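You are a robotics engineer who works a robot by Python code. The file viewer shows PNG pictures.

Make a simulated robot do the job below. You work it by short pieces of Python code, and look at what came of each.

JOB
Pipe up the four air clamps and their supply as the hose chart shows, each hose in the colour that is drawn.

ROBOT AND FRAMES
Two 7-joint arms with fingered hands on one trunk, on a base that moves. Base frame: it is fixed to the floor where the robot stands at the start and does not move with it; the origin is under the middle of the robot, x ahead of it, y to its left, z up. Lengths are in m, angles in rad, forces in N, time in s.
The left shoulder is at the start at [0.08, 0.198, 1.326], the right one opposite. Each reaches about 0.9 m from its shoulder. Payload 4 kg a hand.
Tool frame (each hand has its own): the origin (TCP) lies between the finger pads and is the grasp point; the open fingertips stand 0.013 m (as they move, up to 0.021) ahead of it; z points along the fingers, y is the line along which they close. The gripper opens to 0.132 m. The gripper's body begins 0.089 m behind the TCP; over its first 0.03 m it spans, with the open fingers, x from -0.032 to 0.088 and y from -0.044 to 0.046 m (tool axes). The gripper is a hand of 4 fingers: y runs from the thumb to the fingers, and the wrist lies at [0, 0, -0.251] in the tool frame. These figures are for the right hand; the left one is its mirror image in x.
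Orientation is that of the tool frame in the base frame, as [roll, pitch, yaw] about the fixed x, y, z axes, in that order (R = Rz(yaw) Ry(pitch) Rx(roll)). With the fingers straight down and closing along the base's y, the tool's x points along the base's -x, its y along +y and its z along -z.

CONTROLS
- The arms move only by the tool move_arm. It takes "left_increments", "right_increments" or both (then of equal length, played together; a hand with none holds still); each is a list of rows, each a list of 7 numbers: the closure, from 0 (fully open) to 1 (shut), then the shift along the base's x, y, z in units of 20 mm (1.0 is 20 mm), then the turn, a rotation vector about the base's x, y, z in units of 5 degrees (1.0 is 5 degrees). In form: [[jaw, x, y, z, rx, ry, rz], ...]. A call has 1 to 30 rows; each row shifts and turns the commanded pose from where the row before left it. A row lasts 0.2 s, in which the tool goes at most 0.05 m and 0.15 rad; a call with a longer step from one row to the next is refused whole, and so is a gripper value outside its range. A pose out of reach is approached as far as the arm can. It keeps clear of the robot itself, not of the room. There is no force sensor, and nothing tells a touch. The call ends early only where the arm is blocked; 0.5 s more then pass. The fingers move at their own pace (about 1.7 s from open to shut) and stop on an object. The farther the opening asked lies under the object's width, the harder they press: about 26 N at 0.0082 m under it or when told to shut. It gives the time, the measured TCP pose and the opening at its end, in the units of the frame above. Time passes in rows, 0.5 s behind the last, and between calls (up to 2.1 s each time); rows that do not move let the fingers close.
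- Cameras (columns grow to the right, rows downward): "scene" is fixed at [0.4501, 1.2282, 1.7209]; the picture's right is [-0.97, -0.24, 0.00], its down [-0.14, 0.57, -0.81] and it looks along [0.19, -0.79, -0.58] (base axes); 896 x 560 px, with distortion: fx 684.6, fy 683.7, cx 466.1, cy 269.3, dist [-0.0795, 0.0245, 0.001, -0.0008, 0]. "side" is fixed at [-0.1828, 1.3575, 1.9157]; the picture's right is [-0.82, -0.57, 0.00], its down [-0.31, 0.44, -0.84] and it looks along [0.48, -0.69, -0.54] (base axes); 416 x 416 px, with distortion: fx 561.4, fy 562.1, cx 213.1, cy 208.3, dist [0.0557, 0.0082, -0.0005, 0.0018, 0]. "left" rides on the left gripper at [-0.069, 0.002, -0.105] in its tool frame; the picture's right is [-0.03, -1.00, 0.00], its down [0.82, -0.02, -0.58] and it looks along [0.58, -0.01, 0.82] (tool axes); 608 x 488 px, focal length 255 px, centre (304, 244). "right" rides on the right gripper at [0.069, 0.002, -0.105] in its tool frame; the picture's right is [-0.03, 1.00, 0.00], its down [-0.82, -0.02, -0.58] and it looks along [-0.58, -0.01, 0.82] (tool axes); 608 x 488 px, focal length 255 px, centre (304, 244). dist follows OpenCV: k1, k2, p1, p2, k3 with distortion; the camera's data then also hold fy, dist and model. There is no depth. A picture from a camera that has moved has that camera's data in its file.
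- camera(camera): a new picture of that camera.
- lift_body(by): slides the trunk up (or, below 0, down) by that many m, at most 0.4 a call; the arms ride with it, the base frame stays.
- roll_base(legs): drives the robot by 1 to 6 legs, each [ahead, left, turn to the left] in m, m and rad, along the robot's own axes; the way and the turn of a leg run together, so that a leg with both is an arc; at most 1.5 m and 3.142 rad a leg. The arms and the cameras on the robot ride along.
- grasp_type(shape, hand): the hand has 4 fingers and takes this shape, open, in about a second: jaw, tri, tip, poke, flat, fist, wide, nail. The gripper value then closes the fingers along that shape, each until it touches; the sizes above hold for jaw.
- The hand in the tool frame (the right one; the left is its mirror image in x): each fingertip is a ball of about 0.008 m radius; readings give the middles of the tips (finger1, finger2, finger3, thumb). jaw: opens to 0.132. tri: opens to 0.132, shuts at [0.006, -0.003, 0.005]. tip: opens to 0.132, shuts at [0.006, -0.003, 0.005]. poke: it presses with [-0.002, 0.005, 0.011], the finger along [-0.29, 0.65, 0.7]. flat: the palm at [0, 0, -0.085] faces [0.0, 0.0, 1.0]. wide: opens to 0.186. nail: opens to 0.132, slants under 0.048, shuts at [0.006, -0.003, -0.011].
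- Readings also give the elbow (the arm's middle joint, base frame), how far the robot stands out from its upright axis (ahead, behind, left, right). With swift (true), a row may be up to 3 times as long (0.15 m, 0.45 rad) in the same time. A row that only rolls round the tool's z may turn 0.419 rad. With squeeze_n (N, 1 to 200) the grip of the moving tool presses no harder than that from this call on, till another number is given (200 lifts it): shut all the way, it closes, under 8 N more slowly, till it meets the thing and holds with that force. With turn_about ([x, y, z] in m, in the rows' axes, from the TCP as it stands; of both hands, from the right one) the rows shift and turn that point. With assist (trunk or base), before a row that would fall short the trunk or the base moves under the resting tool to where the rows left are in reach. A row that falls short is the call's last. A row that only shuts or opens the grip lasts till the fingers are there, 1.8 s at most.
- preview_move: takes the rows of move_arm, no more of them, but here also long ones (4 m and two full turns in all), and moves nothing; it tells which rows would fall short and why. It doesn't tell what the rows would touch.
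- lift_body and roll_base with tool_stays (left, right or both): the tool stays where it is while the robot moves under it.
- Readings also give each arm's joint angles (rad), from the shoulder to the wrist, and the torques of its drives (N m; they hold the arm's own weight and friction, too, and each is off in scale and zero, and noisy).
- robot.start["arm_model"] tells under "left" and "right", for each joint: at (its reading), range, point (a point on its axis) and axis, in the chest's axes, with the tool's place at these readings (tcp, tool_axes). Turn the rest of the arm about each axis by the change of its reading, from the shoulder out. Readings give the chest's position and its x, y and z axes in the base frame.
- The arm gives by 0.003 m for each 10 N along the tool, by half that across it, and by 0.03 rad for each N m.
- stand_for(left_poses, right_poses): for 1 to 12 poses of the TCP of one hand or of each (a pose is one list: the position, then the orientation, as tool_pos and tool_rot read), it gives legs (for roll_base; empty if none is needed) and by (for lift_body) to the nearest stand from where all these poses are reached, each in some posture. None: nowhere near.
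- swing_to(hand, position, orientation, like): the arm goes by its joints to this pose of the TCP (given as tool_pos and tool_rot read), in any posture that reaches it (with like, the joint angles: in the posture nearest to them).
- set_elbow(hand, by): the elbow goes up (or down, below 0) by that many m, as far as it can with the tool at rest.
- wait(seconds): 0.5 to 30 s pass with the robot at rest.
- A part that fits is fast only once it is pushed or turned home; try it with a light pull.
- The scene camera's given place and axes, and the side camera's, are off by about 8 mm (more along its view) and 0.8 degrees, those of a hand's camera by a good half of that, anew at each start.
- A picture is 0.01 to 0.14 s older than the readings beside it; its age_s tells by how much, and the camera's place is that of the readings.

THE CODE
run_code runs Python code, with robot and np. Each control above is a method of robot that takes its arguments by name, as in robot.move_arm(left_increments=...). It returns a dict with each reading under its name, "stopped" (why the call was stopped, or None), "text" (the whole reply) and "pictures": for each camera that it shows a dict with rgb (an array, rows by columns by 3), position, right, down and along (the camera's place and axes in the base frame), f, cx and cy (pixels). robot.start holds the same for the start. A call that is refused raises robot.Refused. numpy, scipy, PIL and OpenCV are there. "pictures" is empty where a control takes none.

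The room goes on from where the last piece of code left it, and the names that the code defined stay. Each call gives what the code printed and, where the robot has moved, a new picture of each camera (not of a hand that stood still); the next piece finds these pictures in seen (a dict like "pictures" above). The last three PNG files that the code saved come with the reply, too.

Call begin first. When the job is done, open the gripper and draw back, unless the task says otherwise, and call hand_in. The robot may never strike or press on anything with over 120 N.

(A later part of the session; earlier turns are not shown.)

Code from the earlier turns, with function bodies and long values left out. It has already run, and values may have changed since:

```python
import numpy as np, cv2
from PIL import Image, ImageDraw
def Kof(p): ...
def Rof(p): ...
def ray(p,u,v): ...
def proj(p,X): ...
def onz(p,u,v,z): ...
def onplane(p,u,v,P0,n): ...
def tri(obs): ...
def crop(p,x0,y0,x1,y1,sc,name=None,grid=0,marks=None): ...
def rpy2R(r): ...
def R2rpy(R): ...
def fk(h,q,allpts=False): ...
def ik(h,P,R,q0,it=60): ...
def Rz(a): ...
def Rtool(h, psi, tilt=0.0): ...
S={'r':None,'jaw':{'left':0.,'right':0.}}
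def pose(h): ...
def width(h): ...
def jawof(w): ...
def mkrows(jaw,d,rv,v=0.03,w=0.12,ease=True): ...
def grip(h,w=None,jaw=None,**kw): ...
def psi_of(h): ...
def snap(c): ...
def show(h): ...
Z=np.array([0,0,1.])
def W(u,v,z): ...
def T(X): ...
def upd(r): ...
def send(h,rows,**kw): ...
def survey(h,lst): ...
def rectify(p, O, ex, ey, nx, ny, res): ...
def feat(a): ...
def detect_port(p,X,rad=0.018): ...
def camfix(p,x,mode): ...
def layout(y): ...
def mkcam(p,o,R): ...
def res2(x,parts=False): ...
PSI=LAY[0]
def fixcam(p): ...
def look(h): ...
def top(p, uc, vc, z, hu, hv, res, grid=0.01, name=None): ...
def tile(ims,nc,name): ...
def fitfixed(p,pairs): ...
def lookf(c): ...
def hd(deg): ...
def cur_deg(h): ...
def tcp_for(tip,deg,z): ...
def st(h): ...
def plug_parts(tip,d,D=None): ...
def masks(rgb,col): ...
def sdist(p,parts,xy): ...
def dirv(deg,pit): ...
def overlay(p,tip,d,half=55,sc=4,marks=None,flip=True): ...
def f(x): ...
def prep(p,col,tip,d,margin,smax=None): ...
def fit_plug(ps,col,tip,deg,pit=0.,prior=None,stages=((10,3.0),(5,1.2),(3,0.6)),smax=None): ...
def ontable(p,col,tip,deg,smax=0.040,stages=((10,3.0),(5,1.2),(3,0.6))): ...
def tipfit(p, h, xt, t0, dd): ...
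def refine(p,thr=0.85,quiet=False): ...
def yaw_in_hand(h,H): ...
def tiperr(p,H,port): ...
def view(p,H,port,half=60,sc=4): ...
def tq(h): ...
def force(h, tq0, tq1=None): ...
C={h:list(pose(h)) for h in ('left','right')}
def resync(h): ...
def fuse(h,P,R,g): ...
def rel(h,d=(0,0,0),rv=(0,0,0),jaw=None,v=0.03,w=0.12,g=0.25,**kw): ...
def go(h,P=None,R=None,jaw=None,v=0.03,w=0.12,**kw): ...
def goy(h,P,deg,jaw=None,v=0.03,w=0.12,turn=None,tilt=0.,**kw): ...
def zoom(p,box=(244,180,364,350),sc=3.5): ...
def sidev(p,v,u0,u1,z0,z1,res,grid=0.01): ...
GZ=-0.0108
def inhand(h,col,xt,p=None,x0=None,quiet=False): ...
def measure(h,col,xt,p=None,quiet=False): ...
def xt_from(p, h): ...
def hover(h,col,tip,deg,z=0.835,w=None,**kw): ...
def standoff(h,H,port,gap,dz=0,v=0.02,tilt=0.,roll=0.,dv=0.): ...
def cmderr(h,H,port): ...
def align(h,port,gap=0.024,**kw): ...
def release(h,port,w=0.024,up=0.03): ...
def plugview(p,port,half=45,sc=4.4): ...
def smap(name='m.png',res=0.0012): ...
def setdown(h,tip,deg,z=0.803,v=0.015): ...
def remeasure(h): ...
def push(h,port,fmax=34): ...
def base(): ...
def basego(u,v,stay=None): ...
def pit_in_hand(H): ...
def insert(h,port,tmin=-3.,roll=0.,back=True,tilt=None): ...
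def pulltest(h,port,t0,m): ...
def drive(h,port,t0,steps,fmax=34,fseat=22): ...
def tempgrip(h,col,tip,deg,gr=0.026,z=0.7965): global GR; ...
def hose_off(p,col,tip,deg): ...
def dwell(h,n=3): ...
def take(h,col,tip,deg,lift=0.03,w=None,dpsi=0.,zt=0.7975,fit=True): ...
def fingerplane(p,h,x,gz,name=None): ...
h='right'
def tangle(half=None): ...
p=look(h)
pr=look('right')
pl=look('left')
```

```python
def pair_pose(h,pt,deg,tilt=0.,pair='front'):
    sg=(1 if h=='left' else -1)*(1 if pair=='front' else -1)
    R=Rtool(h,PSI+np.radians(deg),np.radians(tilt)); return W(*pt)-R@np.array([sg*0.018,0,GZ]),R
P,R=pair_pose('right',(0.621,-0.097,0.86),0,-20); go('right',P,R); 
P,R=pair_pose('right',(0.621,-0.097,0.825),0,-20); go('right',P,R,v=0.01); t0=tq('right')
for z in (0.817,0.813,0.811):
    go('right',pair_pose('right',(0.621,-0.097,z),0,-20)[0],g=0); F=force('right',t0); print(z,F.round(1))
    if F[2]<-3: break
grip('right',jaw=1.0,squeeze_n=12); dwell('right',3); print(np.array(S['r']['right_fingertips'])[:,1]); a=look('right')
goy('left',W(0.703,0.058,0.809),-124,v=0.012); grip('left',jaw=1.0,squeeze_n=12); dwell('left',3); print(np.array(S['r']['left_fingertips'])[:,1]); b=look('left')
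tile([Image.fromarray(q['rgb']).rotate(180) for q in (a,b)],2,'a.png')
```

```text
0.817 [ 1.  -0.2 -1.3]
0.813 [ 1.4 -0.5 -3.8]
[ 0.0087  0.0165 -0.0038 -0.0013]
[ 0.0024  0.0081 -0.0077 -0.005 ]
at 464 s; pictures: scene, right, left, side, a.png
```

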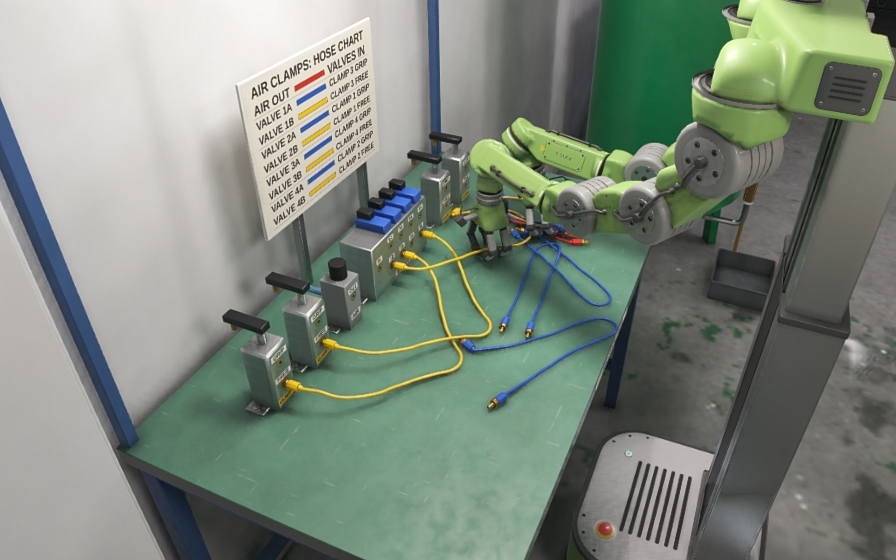

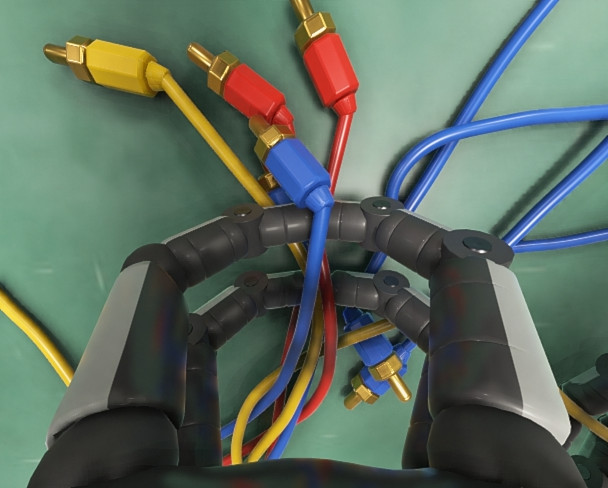

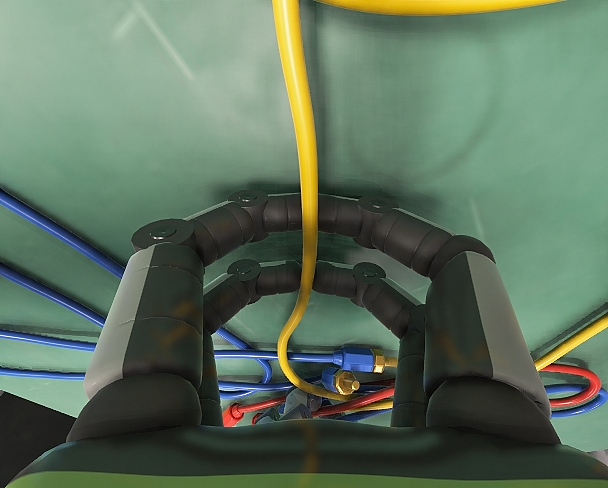

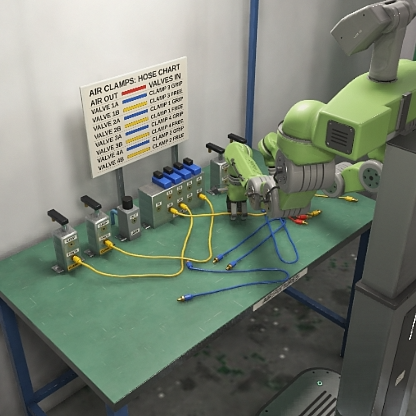

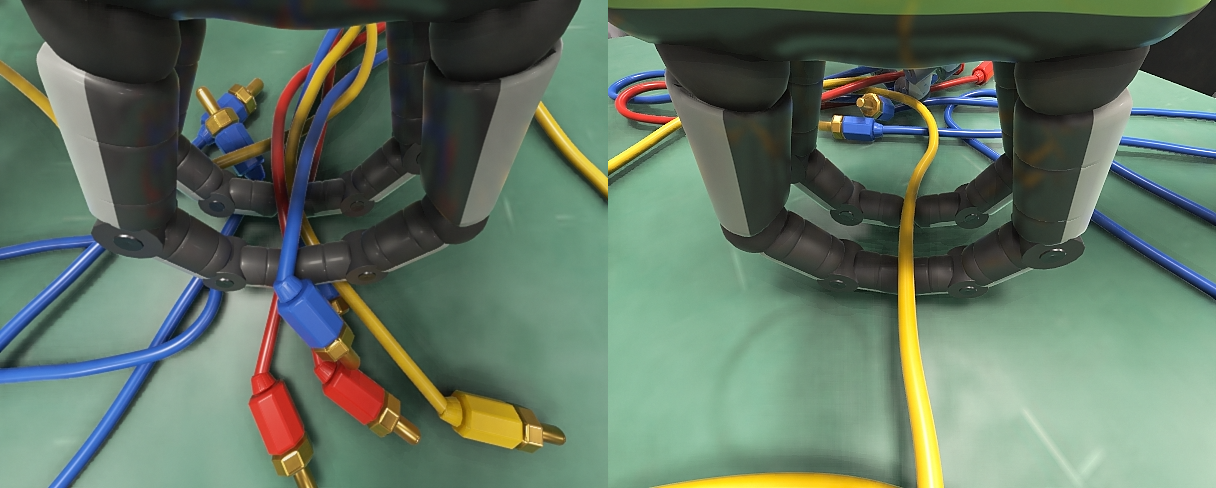

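```python
def grav(h,q):
    p,r,pts,axs=fk(h,q,True)
    # regressors: point masses at joints 3..7 and the tool
    ms=[pts[2],pts[3],pts[4],pts[5],p]; first=[2,3,4,5,7]; A=np.zeros((7,5))
    for k,(m,f) in enumerate(zip(ms,first)):
        for j in range(min(f,7)): A[j,k]=np.cross(axs[j],m-pts[j])[2]*9.81
    return A
def pull(h,P,deg=None,step=0.02,flim=7,v=0.012,cb=None):
    P0=C[h][0].copy(); d0=cur_deg(h); n=max(1,int(np.ceil(np.linalg.norm(P-P0)/step))); Fs=[]; Ftot=np.zeros(3); base_=None
    dd=0 if deg is None else (deg-d0+180)%360-180
    for i in range(1,n+1):
        goy(h,P0+(P-P0)*i/n,d0+dd*i/n,v=v)
        if S['short']: return False
        r=tq(h)-grav(h,S['r'][h+'_joint angles'])@MG[h]
        if base_ is None: base_=r; continue
        F=force(h,base_,r); Fs.append(np.linalg.norm(F))
        if Fs[-1]>flim: print('force',F.round(1),'at',T(C[h][0]),np.round(Fs,1)); return False
    print('forces',np.round(Fs,1)); return True
# fit the masses from a few known readings
data={'left':[([-0.168,-0.979,1.66,1.384,1.847,2.861,-2.697],[-0.39,3.9,15.32,5.73,0.06,0,0.19]),([-0.11,-0.908,1.653,1.312,1.859,2.845,0.401],[-1.01,4.65,15.49,5.85,-0.07,-0.1,0.24])],
      'right':[([0.785,-0.368,1.517,0.887,1.934,2.766,-0.422],[0.01,9.72,13.04,6.2,-0.04,-0.19,0.05]),([0.222,-0.545,1.635,0.974,1.829,2.88,0.035],[-0.03,7.73,13.18,6.35,-0.04,-0.14,0.07])]}
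data['left'].append((S['r']['left_joint angles'],S['r']['left_joint torques']))
MG={}
from scipy.optimize import nnls
A=np.vstack([grav('left',q)[1:4] for q,t in data['left']]); b=np.concatenate([t[1:4] for q,t in data['left']])
MG['left']=nnls(A,b)[0]; print(MG['left'],A@MG['left']-b)
A=np.vstack([grav('right',q)[1:4] for q,t in data['right']]); b=np.concatenate([t[1:4] for q,t in data['right']])
MG['right']=MG['left']*(b@(A@MG['left']))/((A@MG['left'])@(A@MG['left'])); print(MG['right'],A@MG['right']-b)
ok=pull('left',W(0.66,0.12,0.89),-110); a=look('right'); b=look('left')
if ok: ok=pull('left',W(0.63,0.18,0.92),-100)
tile([Image.fromarray(q['rgb']).rotate(180) for q in (a,b,look('right'),look('left'))],2,'a.png')
```

```text
[0.6499 0.196  5.9044 0.     0.    ] [ 0.8574 -1.3424  0.2341  0.9734 -1.1106  0.1208  2.5869 -2.0437 -0.2633]
[0.5402 0.1629 4.9073 0.     0.    ] [ 0.3033  0.2943 -1.2237  0.6882  0.0175 -1.3914]
forces [2.1 1.5 0.9 1.5 0.2]
force [-9.1  0.3  5.2] at [0.6376 0.1652 0.9121] [ 3.1 10.5]
at 472 s; pictures: scene, left, side, a.png
```

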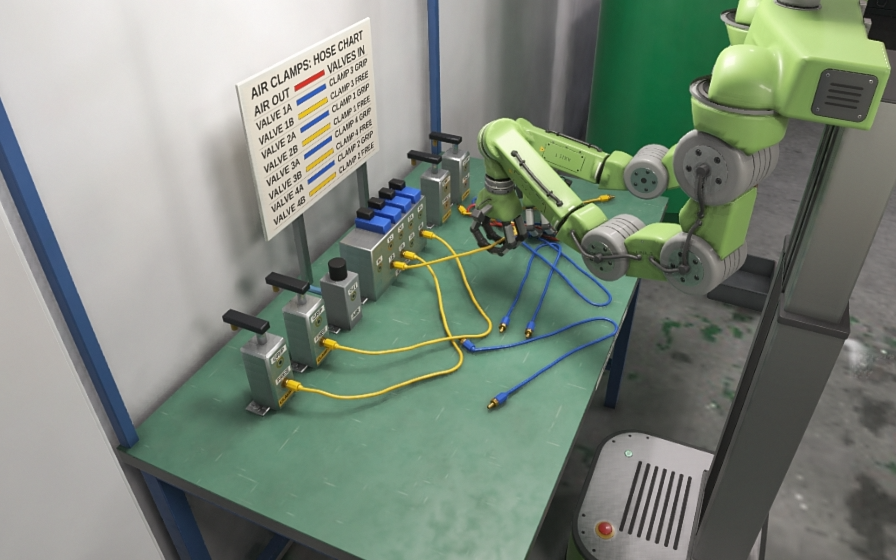

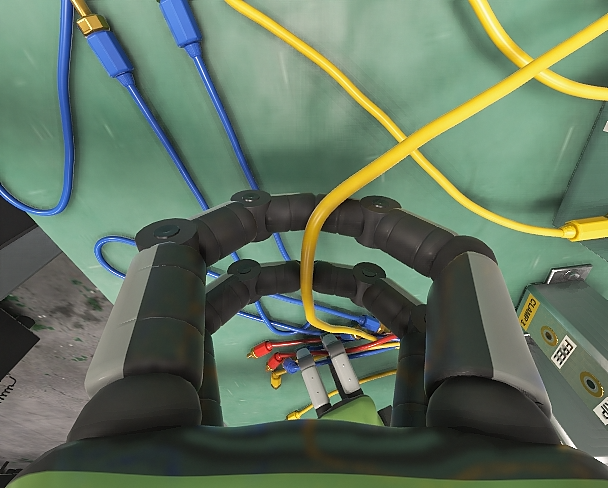

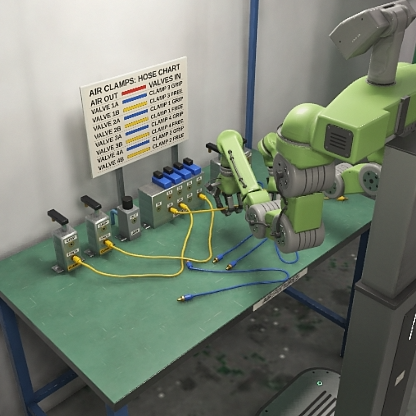

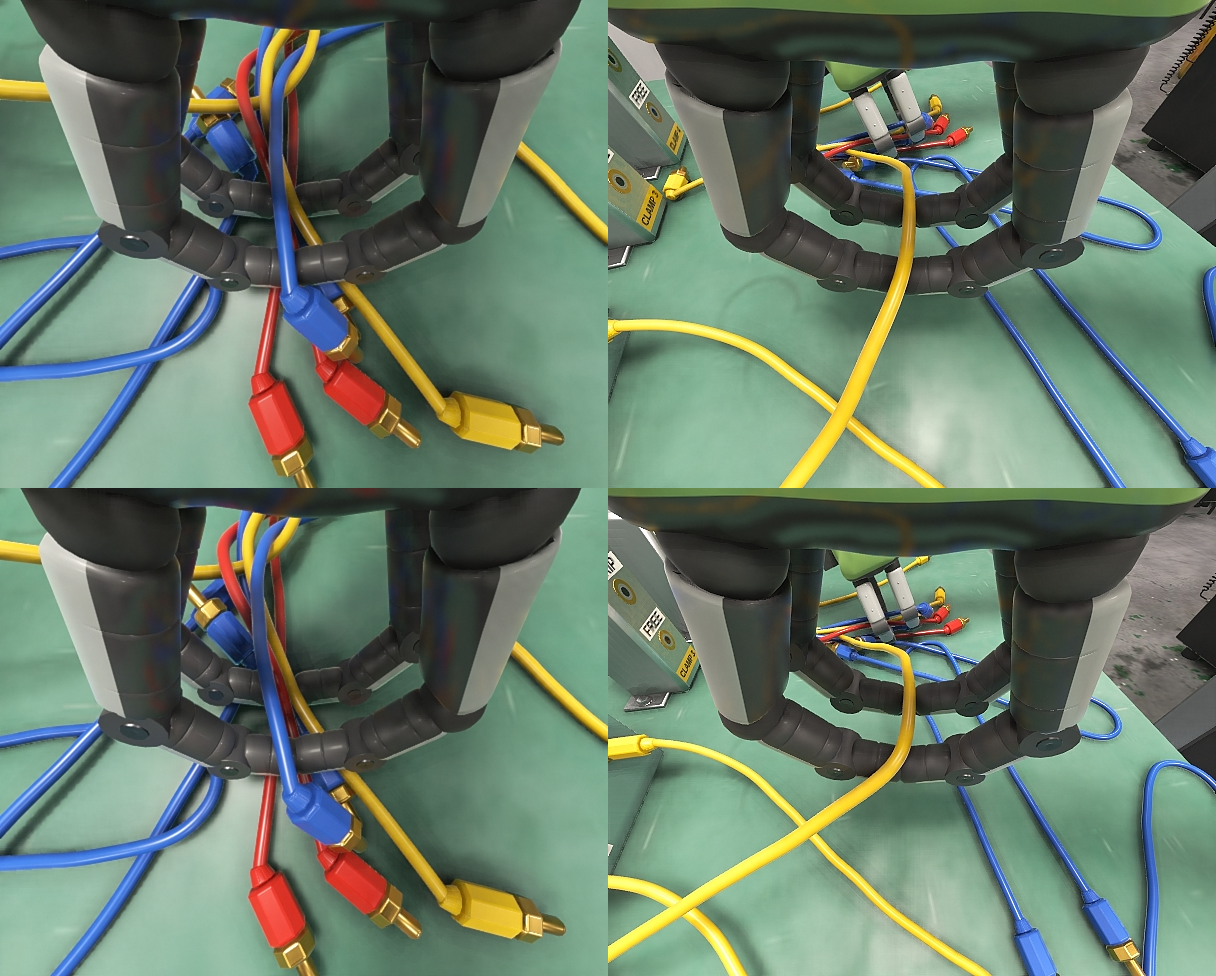

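```python
goy('left',W(0.67,0.175,0.91),-100,v=0.012)
ok=pull('left',W(0.70,0.25,0.92),-100); ims=[tangle(),Image.fromarray(look('left')['rgb']).rotate(180)]
if ok: ok=pull('left',W(0.715,0.34,0.92),-100); ims+=[tangle(),Image.fromarray(look('left')['rgb']).rotate(180)]
tile(ims,2,'a.png')
```

```text
forces [3.2 0.3 0.7 1.1]
forces [0.9 0.7 1.3 5.1]
at 482 s; pictures: scene, left, side, a.png
```

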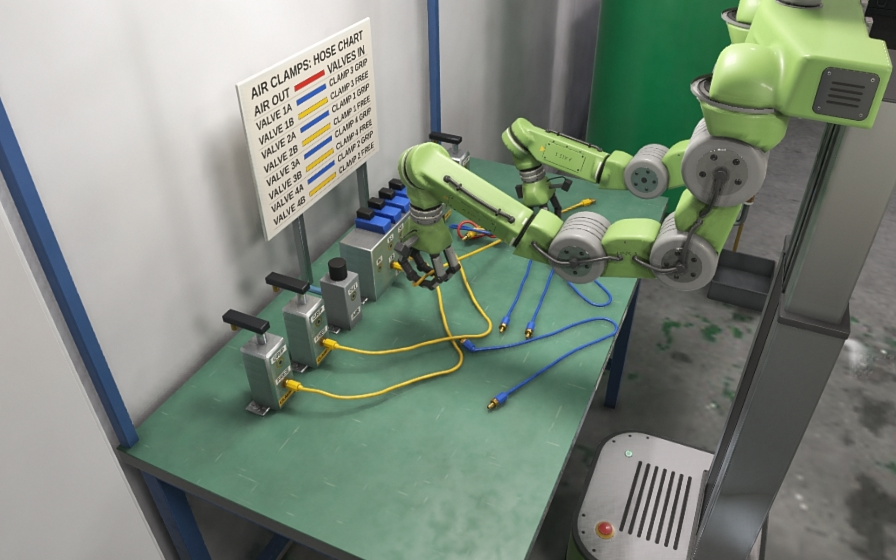

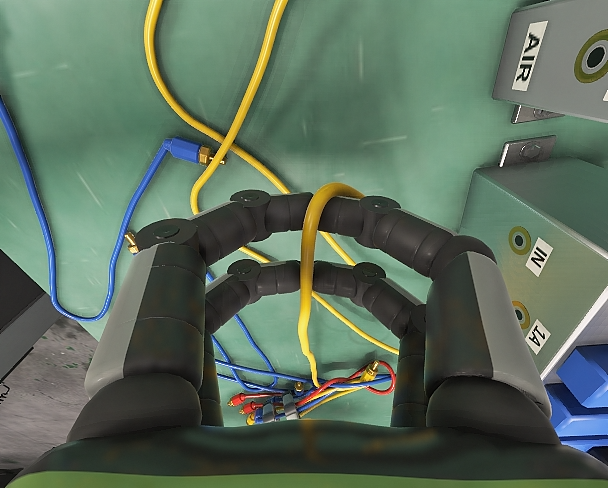

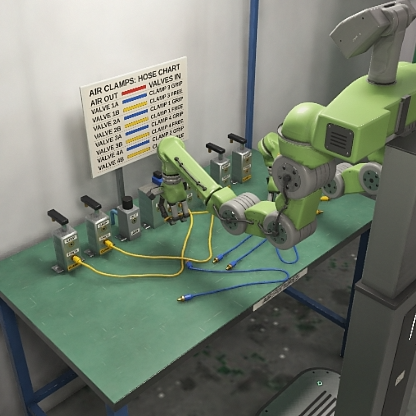

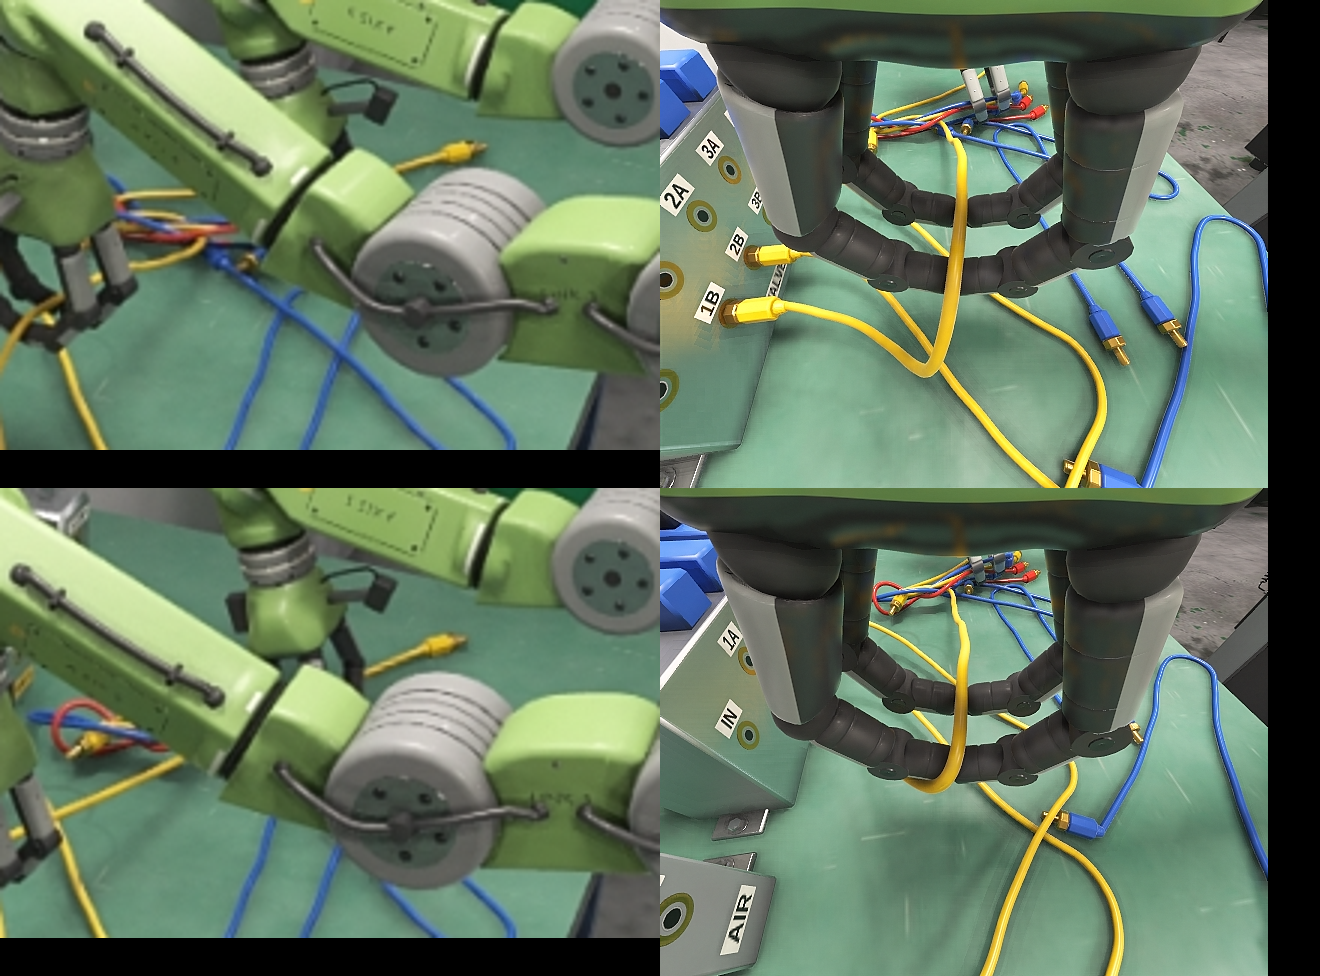

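```python
goy('left',W(0.69,0.29,0.835),-100,v=0.012); grip('left',0.05); rel('left',(0,0,0.06),v=0.015)
goy('left',W(0.72,0.10,0.90),-95,jaw=0.0); p=look('left')
top(p,0.72,-0.02,0.815,0.14,0.16,0.0003,0.02,'a.png')
```

```text
at 490 s; pictures: scene, left, side, a.png
```

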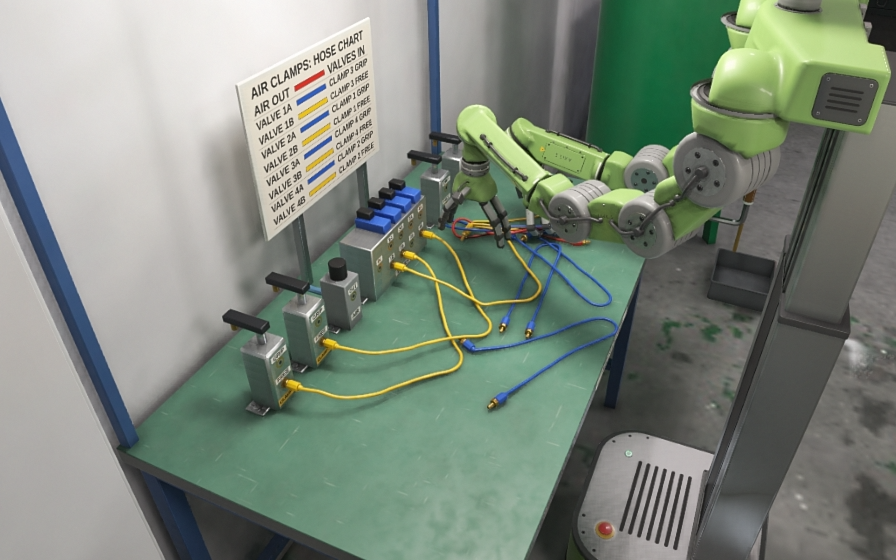

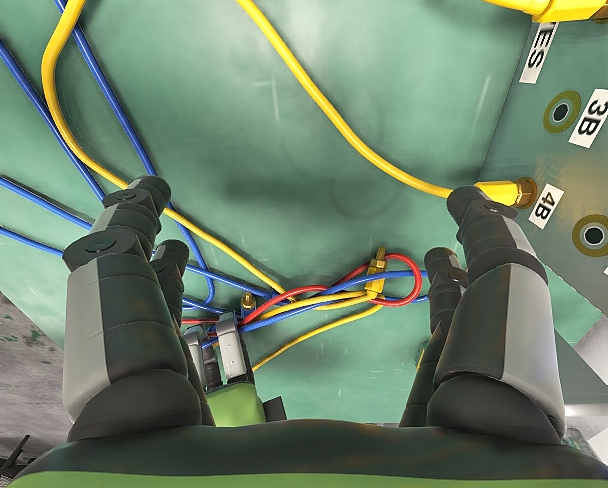

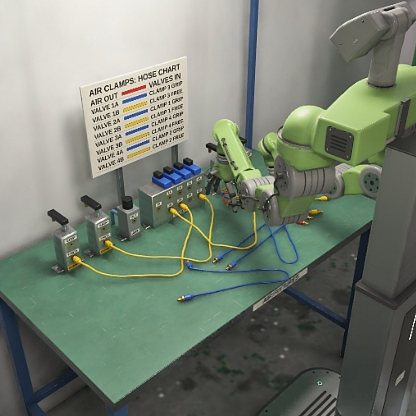

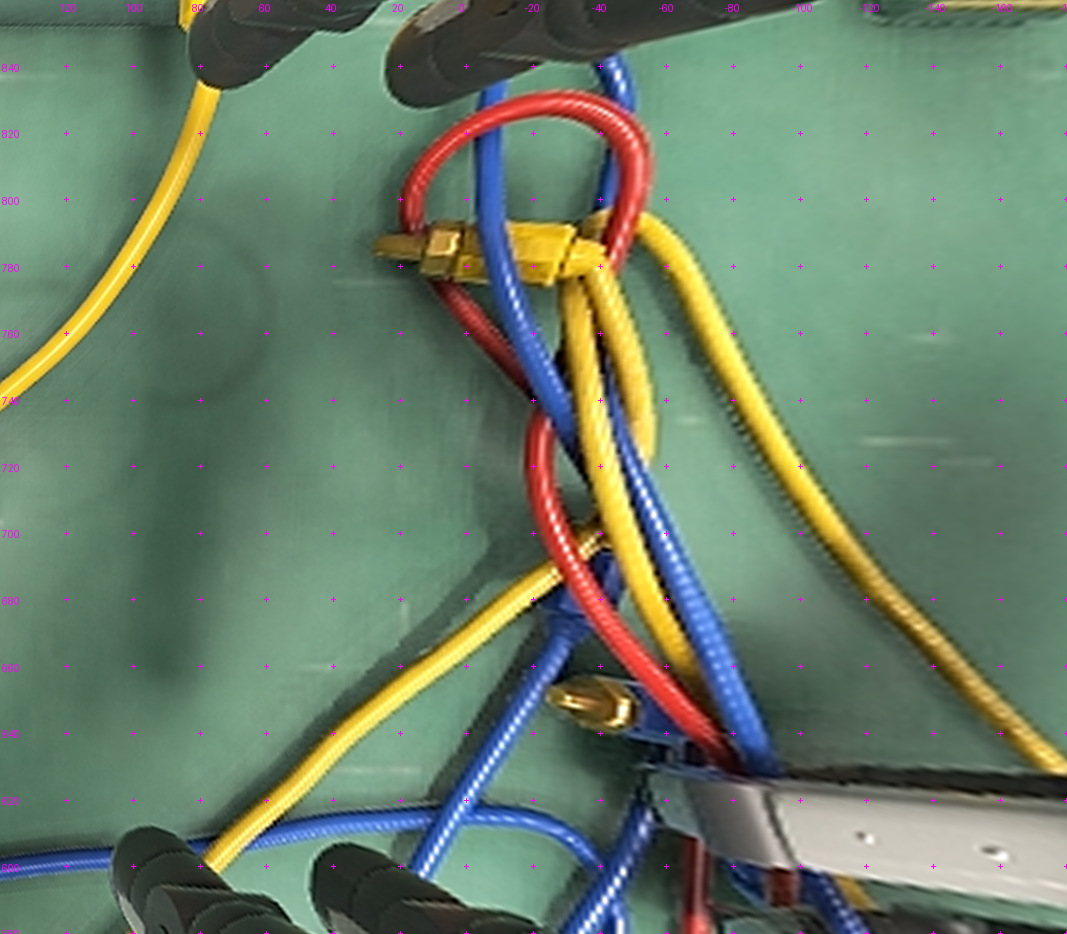

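```python
goy('left',W(0.60,0.15,0.90),-70); p2_=look('left'); s=lookf('scene')
tile([top(q,0.60,0.10,z,0.08,0.09,0.0004,0.02) for z in (0.81,0.83) for q in (p,p2_,s)],3,'a.png')
```

```text
at 492 s; pictures: scene, left, side, a.png
```

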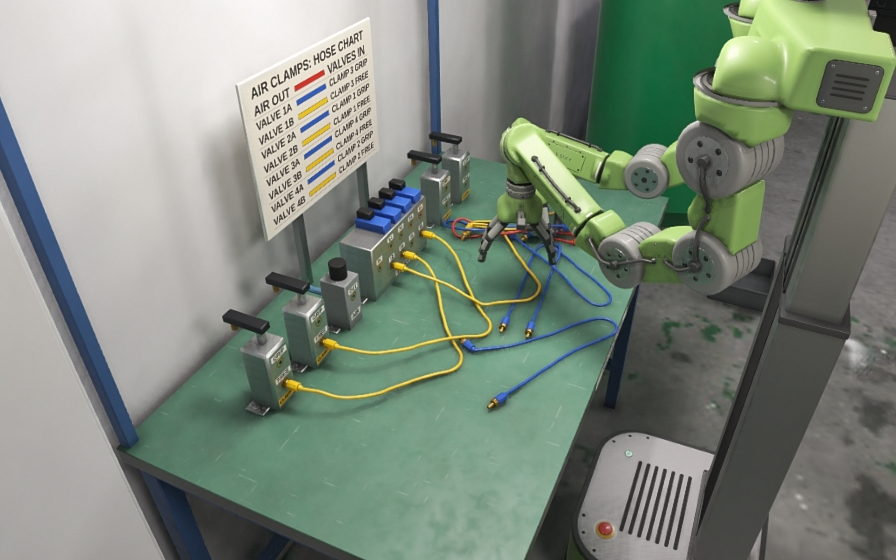

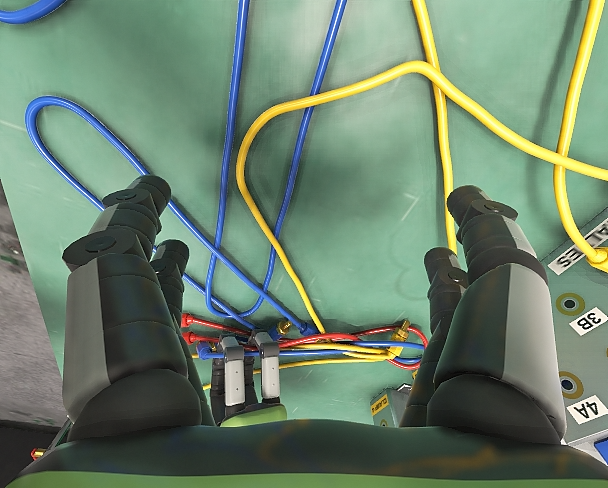

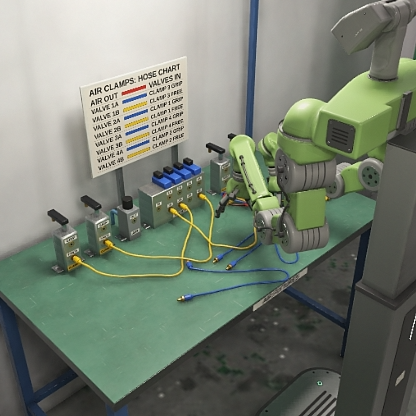

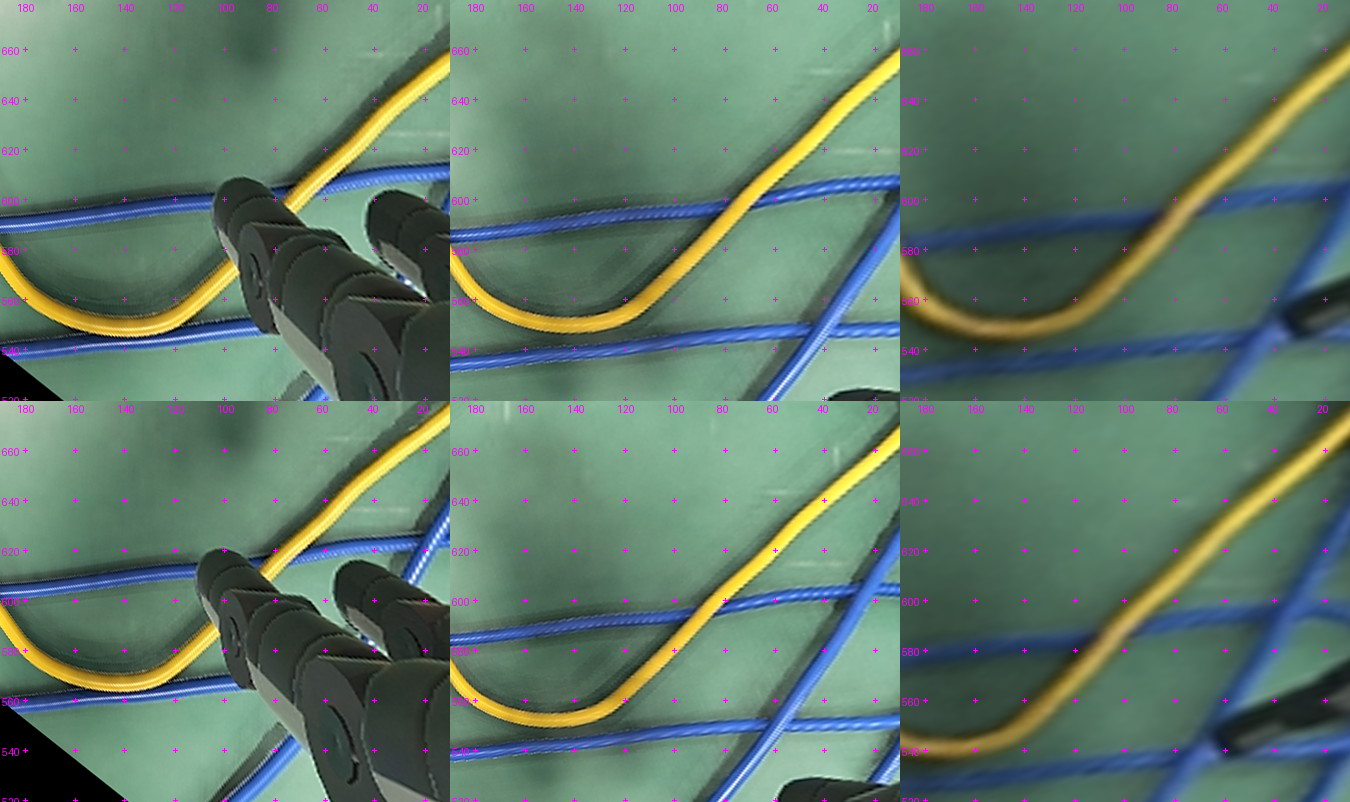

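```python
def hosegrip(h,pt,deg,tilt=-15,w=0.018,pair='front',sq=12):
    P,R=pair_pose(h,(pt[0],pt[1],pt[2]+0.04),deg,tilt,pair); goy(h,P,deg,jaw=jawof(w),tilt=tilt); a=look(h)
    go(h,pair_pose(h,(pt[0],pt[1],pt[2]+0.008),deg,tilt,pair)[0],v=0.012); t0=tq(h)
    for dz in (0.003,0):
        go(h,pair_pose(h,(pt[0],pt[1],pt[2]+dz),deg,tilt,pair)[0],g=0); F=force(h,t0)
        if F[2]<-3: break
    grip(h,jaw=1.0,squeeze_n=sq); dwell(h,3); print('F',F.round(1),'tips',np.array(S['r'][h+'_fingertips'])[:,1])
def rot(p): return Image.fromarray(p['rgb']).rotate(180)
hosegrip('left',(0.575,0.10,0.8105),-47); ims=[rot(look('left'))]
goy('left',C['left'][0]+Z*0.04,-55,v=0.01); ims.append(rot(look('left')))
ok=pull('left',W(0.60,0.23,0.88),-70,step=0.015); ims+=[rot(look('left')),tangle()]
tile(ims,2,'a.png')
```

```text
F [ 0.3 -2.8 -6.4] tips [ 0.0055  0.0011 -0.0156 -0.0039]
forces [1.4 0.9 1.8 3.3 2.2 2.8 4.  4.2]
at 507 s; pictures: scene, left, side, a.png
```

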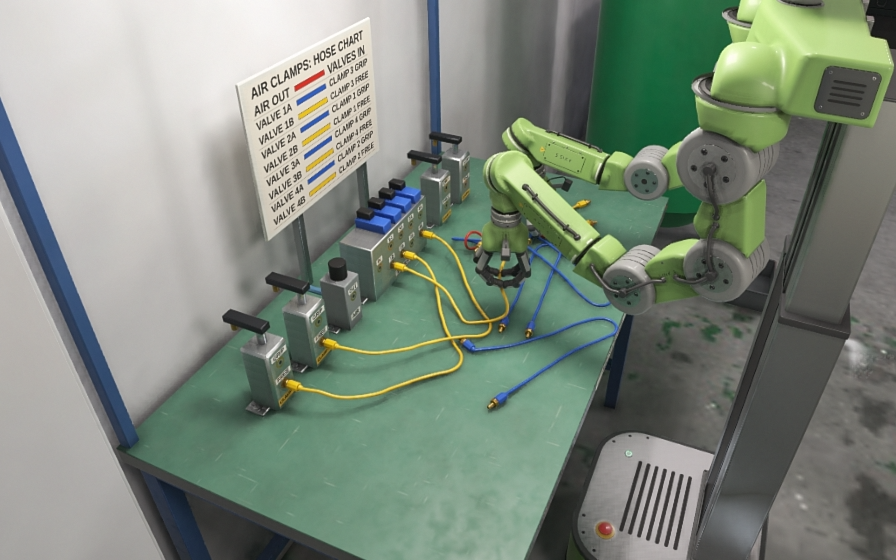

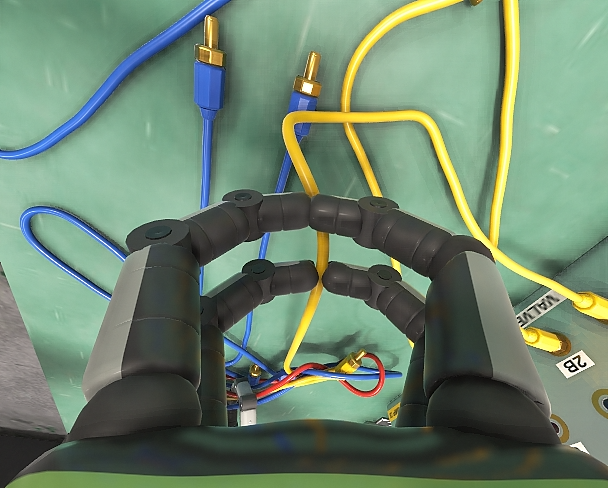

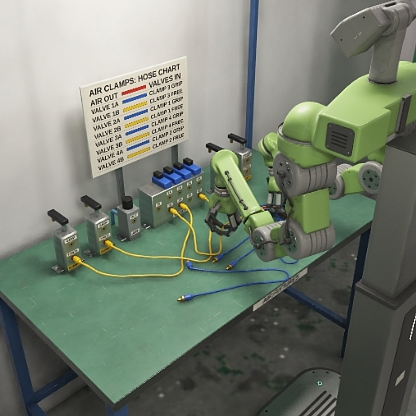

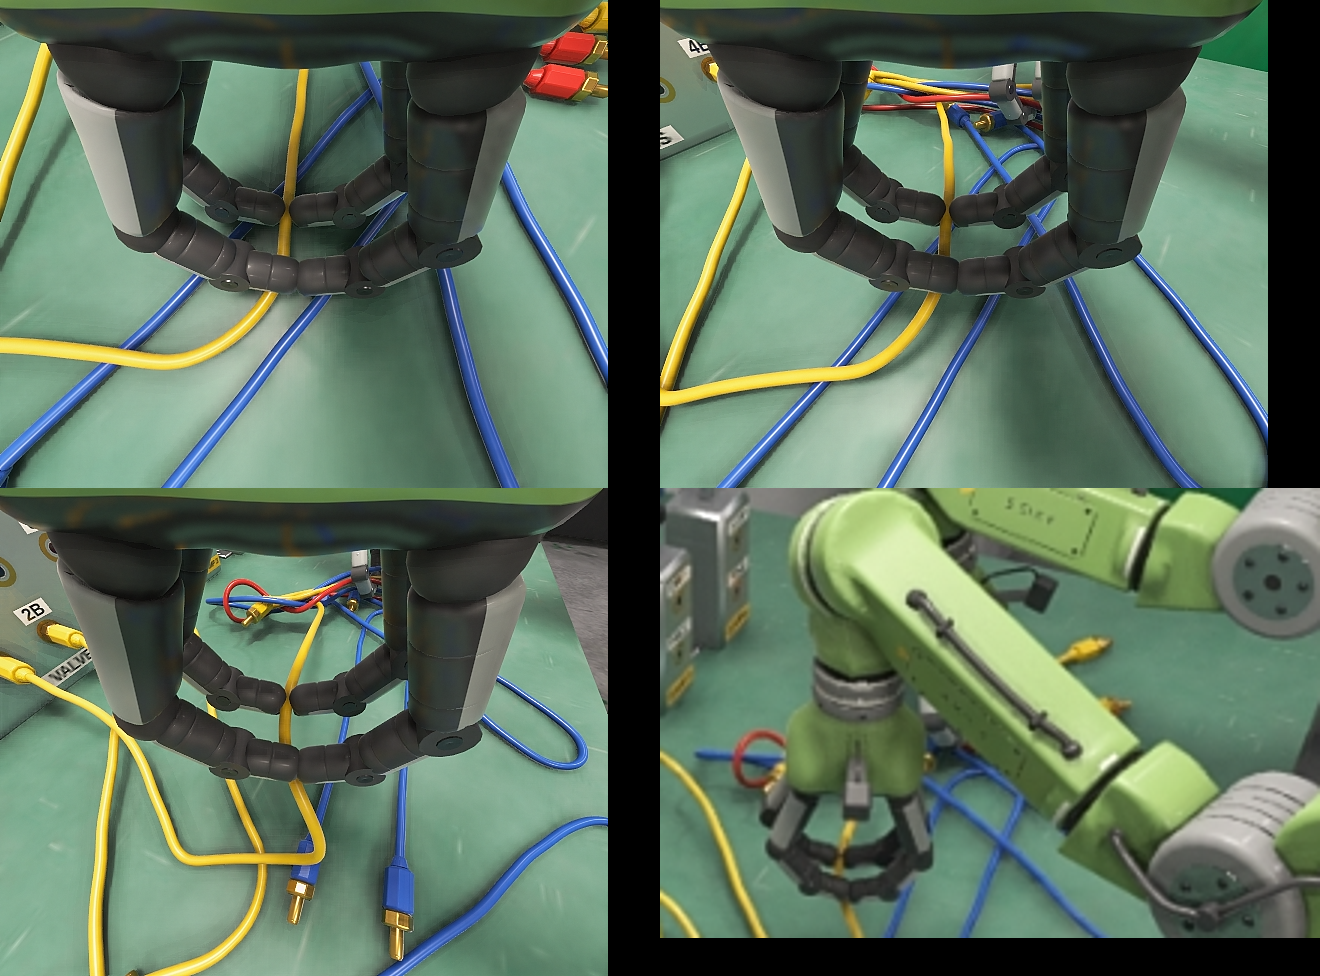

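```python
def pull(h,P,deg=None,step=0.02,flim=7,v=0.012,tilt=0.):
    P0=C[h][0].copy(); d0=cur_deg(h); n=max(1,int(np.ceil(np.linalg.norm(P-P0)/step))); Fs=[]; base_=None
    dd=0 if deg is None else (deg-d0+180)%360-180
    for i in range(1,n+1):
        if deg is None: go(h,P0+(P-P0)*i/n,v=v)
        else: goy(h,P0+(P-P0)*i/n,d0+dd*i/n,v=v,tilt=tilt)
        if S['short']: return False
        r=tq(h)-grav(h,S['r'][h+'_joint angles'])@MG[h]
        if base_ is None: base_=r; continue
        F=force(h,base_,r); Fs.append(np.linalg.norm(F))
        if Fs[-1]>flim: print('force',F.round(1),'at',T(C[h][0]),np.round(Fs,1)); return False
    print('forces',np.round(Fs,1)); return True
def zl(): return crop(look('left'),180,290,460,440,2.4).rotate(180)
ims=[zl()]
ok=pull('right',C['right'][0]+W(0,-0.02,0.045),step=0.012,flim=6); ims.append(zl())
if ok: ok=pull('right',C['right'][0]+W(0,-0.07,0.0),step=0.012,flim=6); ims.append(zl())
ims.append(rot(look('right'))); tile(ims,2,'a.png')
```

```text
forces [0.4 1.3 1.1 1.4]
force [-1.9 -7.1  1.7] at [ 0.6007 -0.1626  0.8537] [3.3 5.5 7.5]
at 514 s; pictures: scene, right, side, a.png
```

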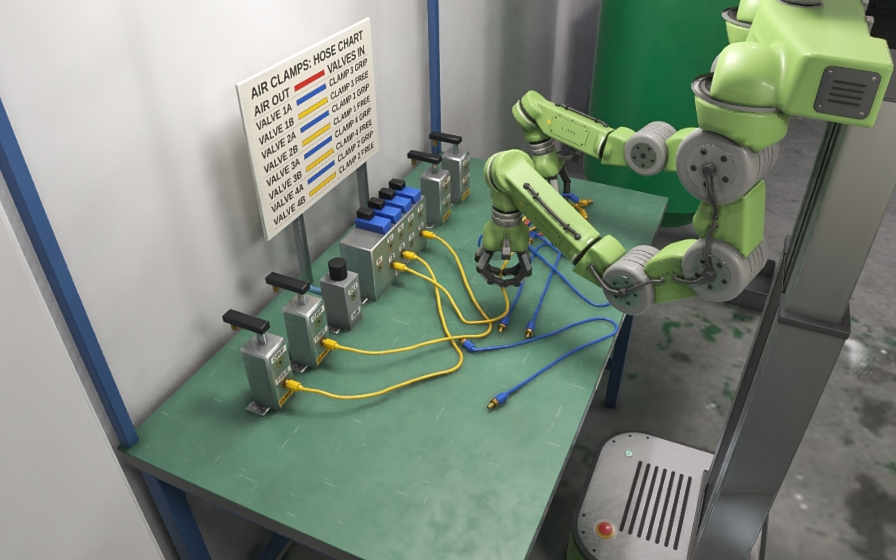

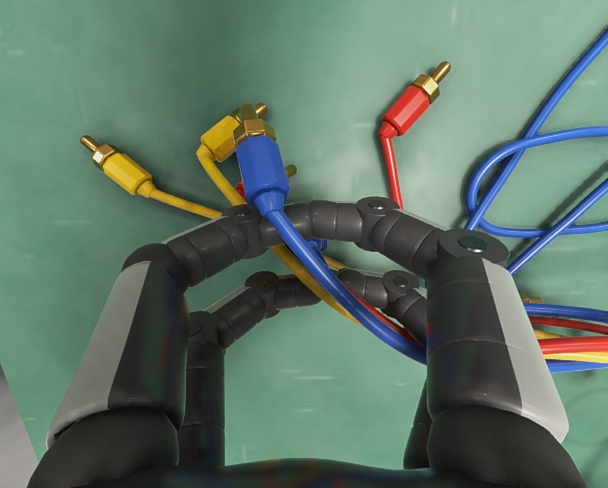

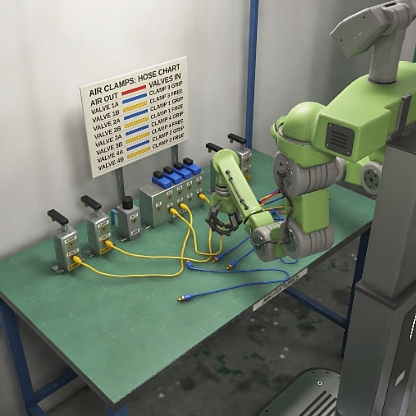

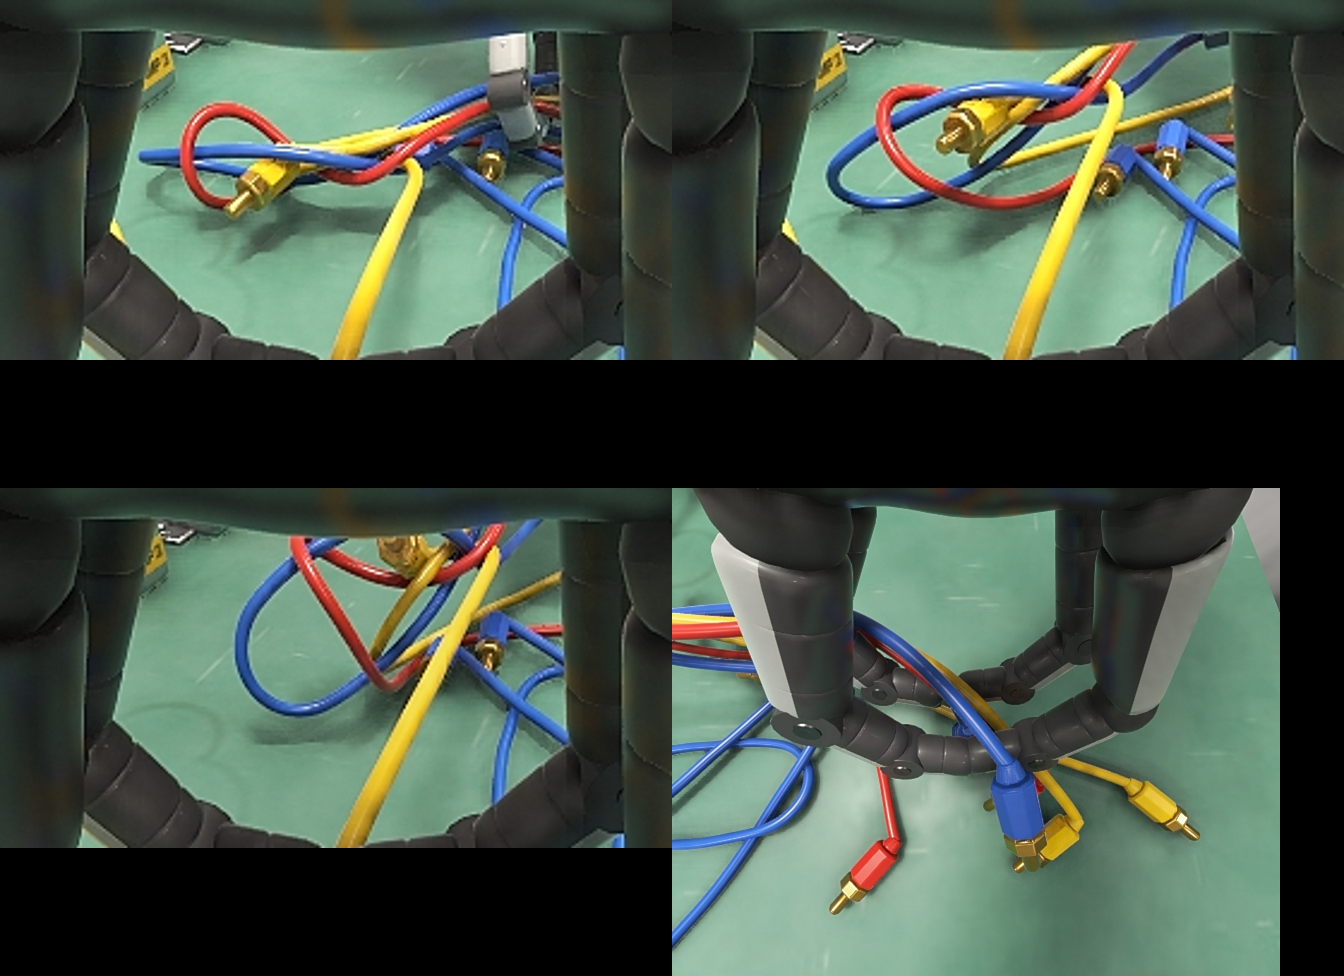

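```python
go('left',W(0.60,0.13,0.86),v=0.012)
go('right',W(0.575,-0.20,0.85),v=0.01) if False else None
go('left',W(0.60,0.07,0.835),v=0.012); grip('left',0.04); rel('left',(0,0,0.06),v=0.015)
go('right',W(0.59,-0.18,0.815),v=0.01); grip('right',0.06); rel('right',W(0.01,0,0.03),v=0.01); a=look('right'); rel('right',W(0,0,0.06),v=0.015)
goy('left',W(0.62,0.40,0.92),0)
goy('right',W(0.66,-0.09,0.92),0,jaw=0); p=look('right')
top(p,0.69,-0.09,0.812,0.15,0.17,0.0003,0.02,'a.png')
```

```text
at 534 s; pictures: scene, right, left, side, a.png
```

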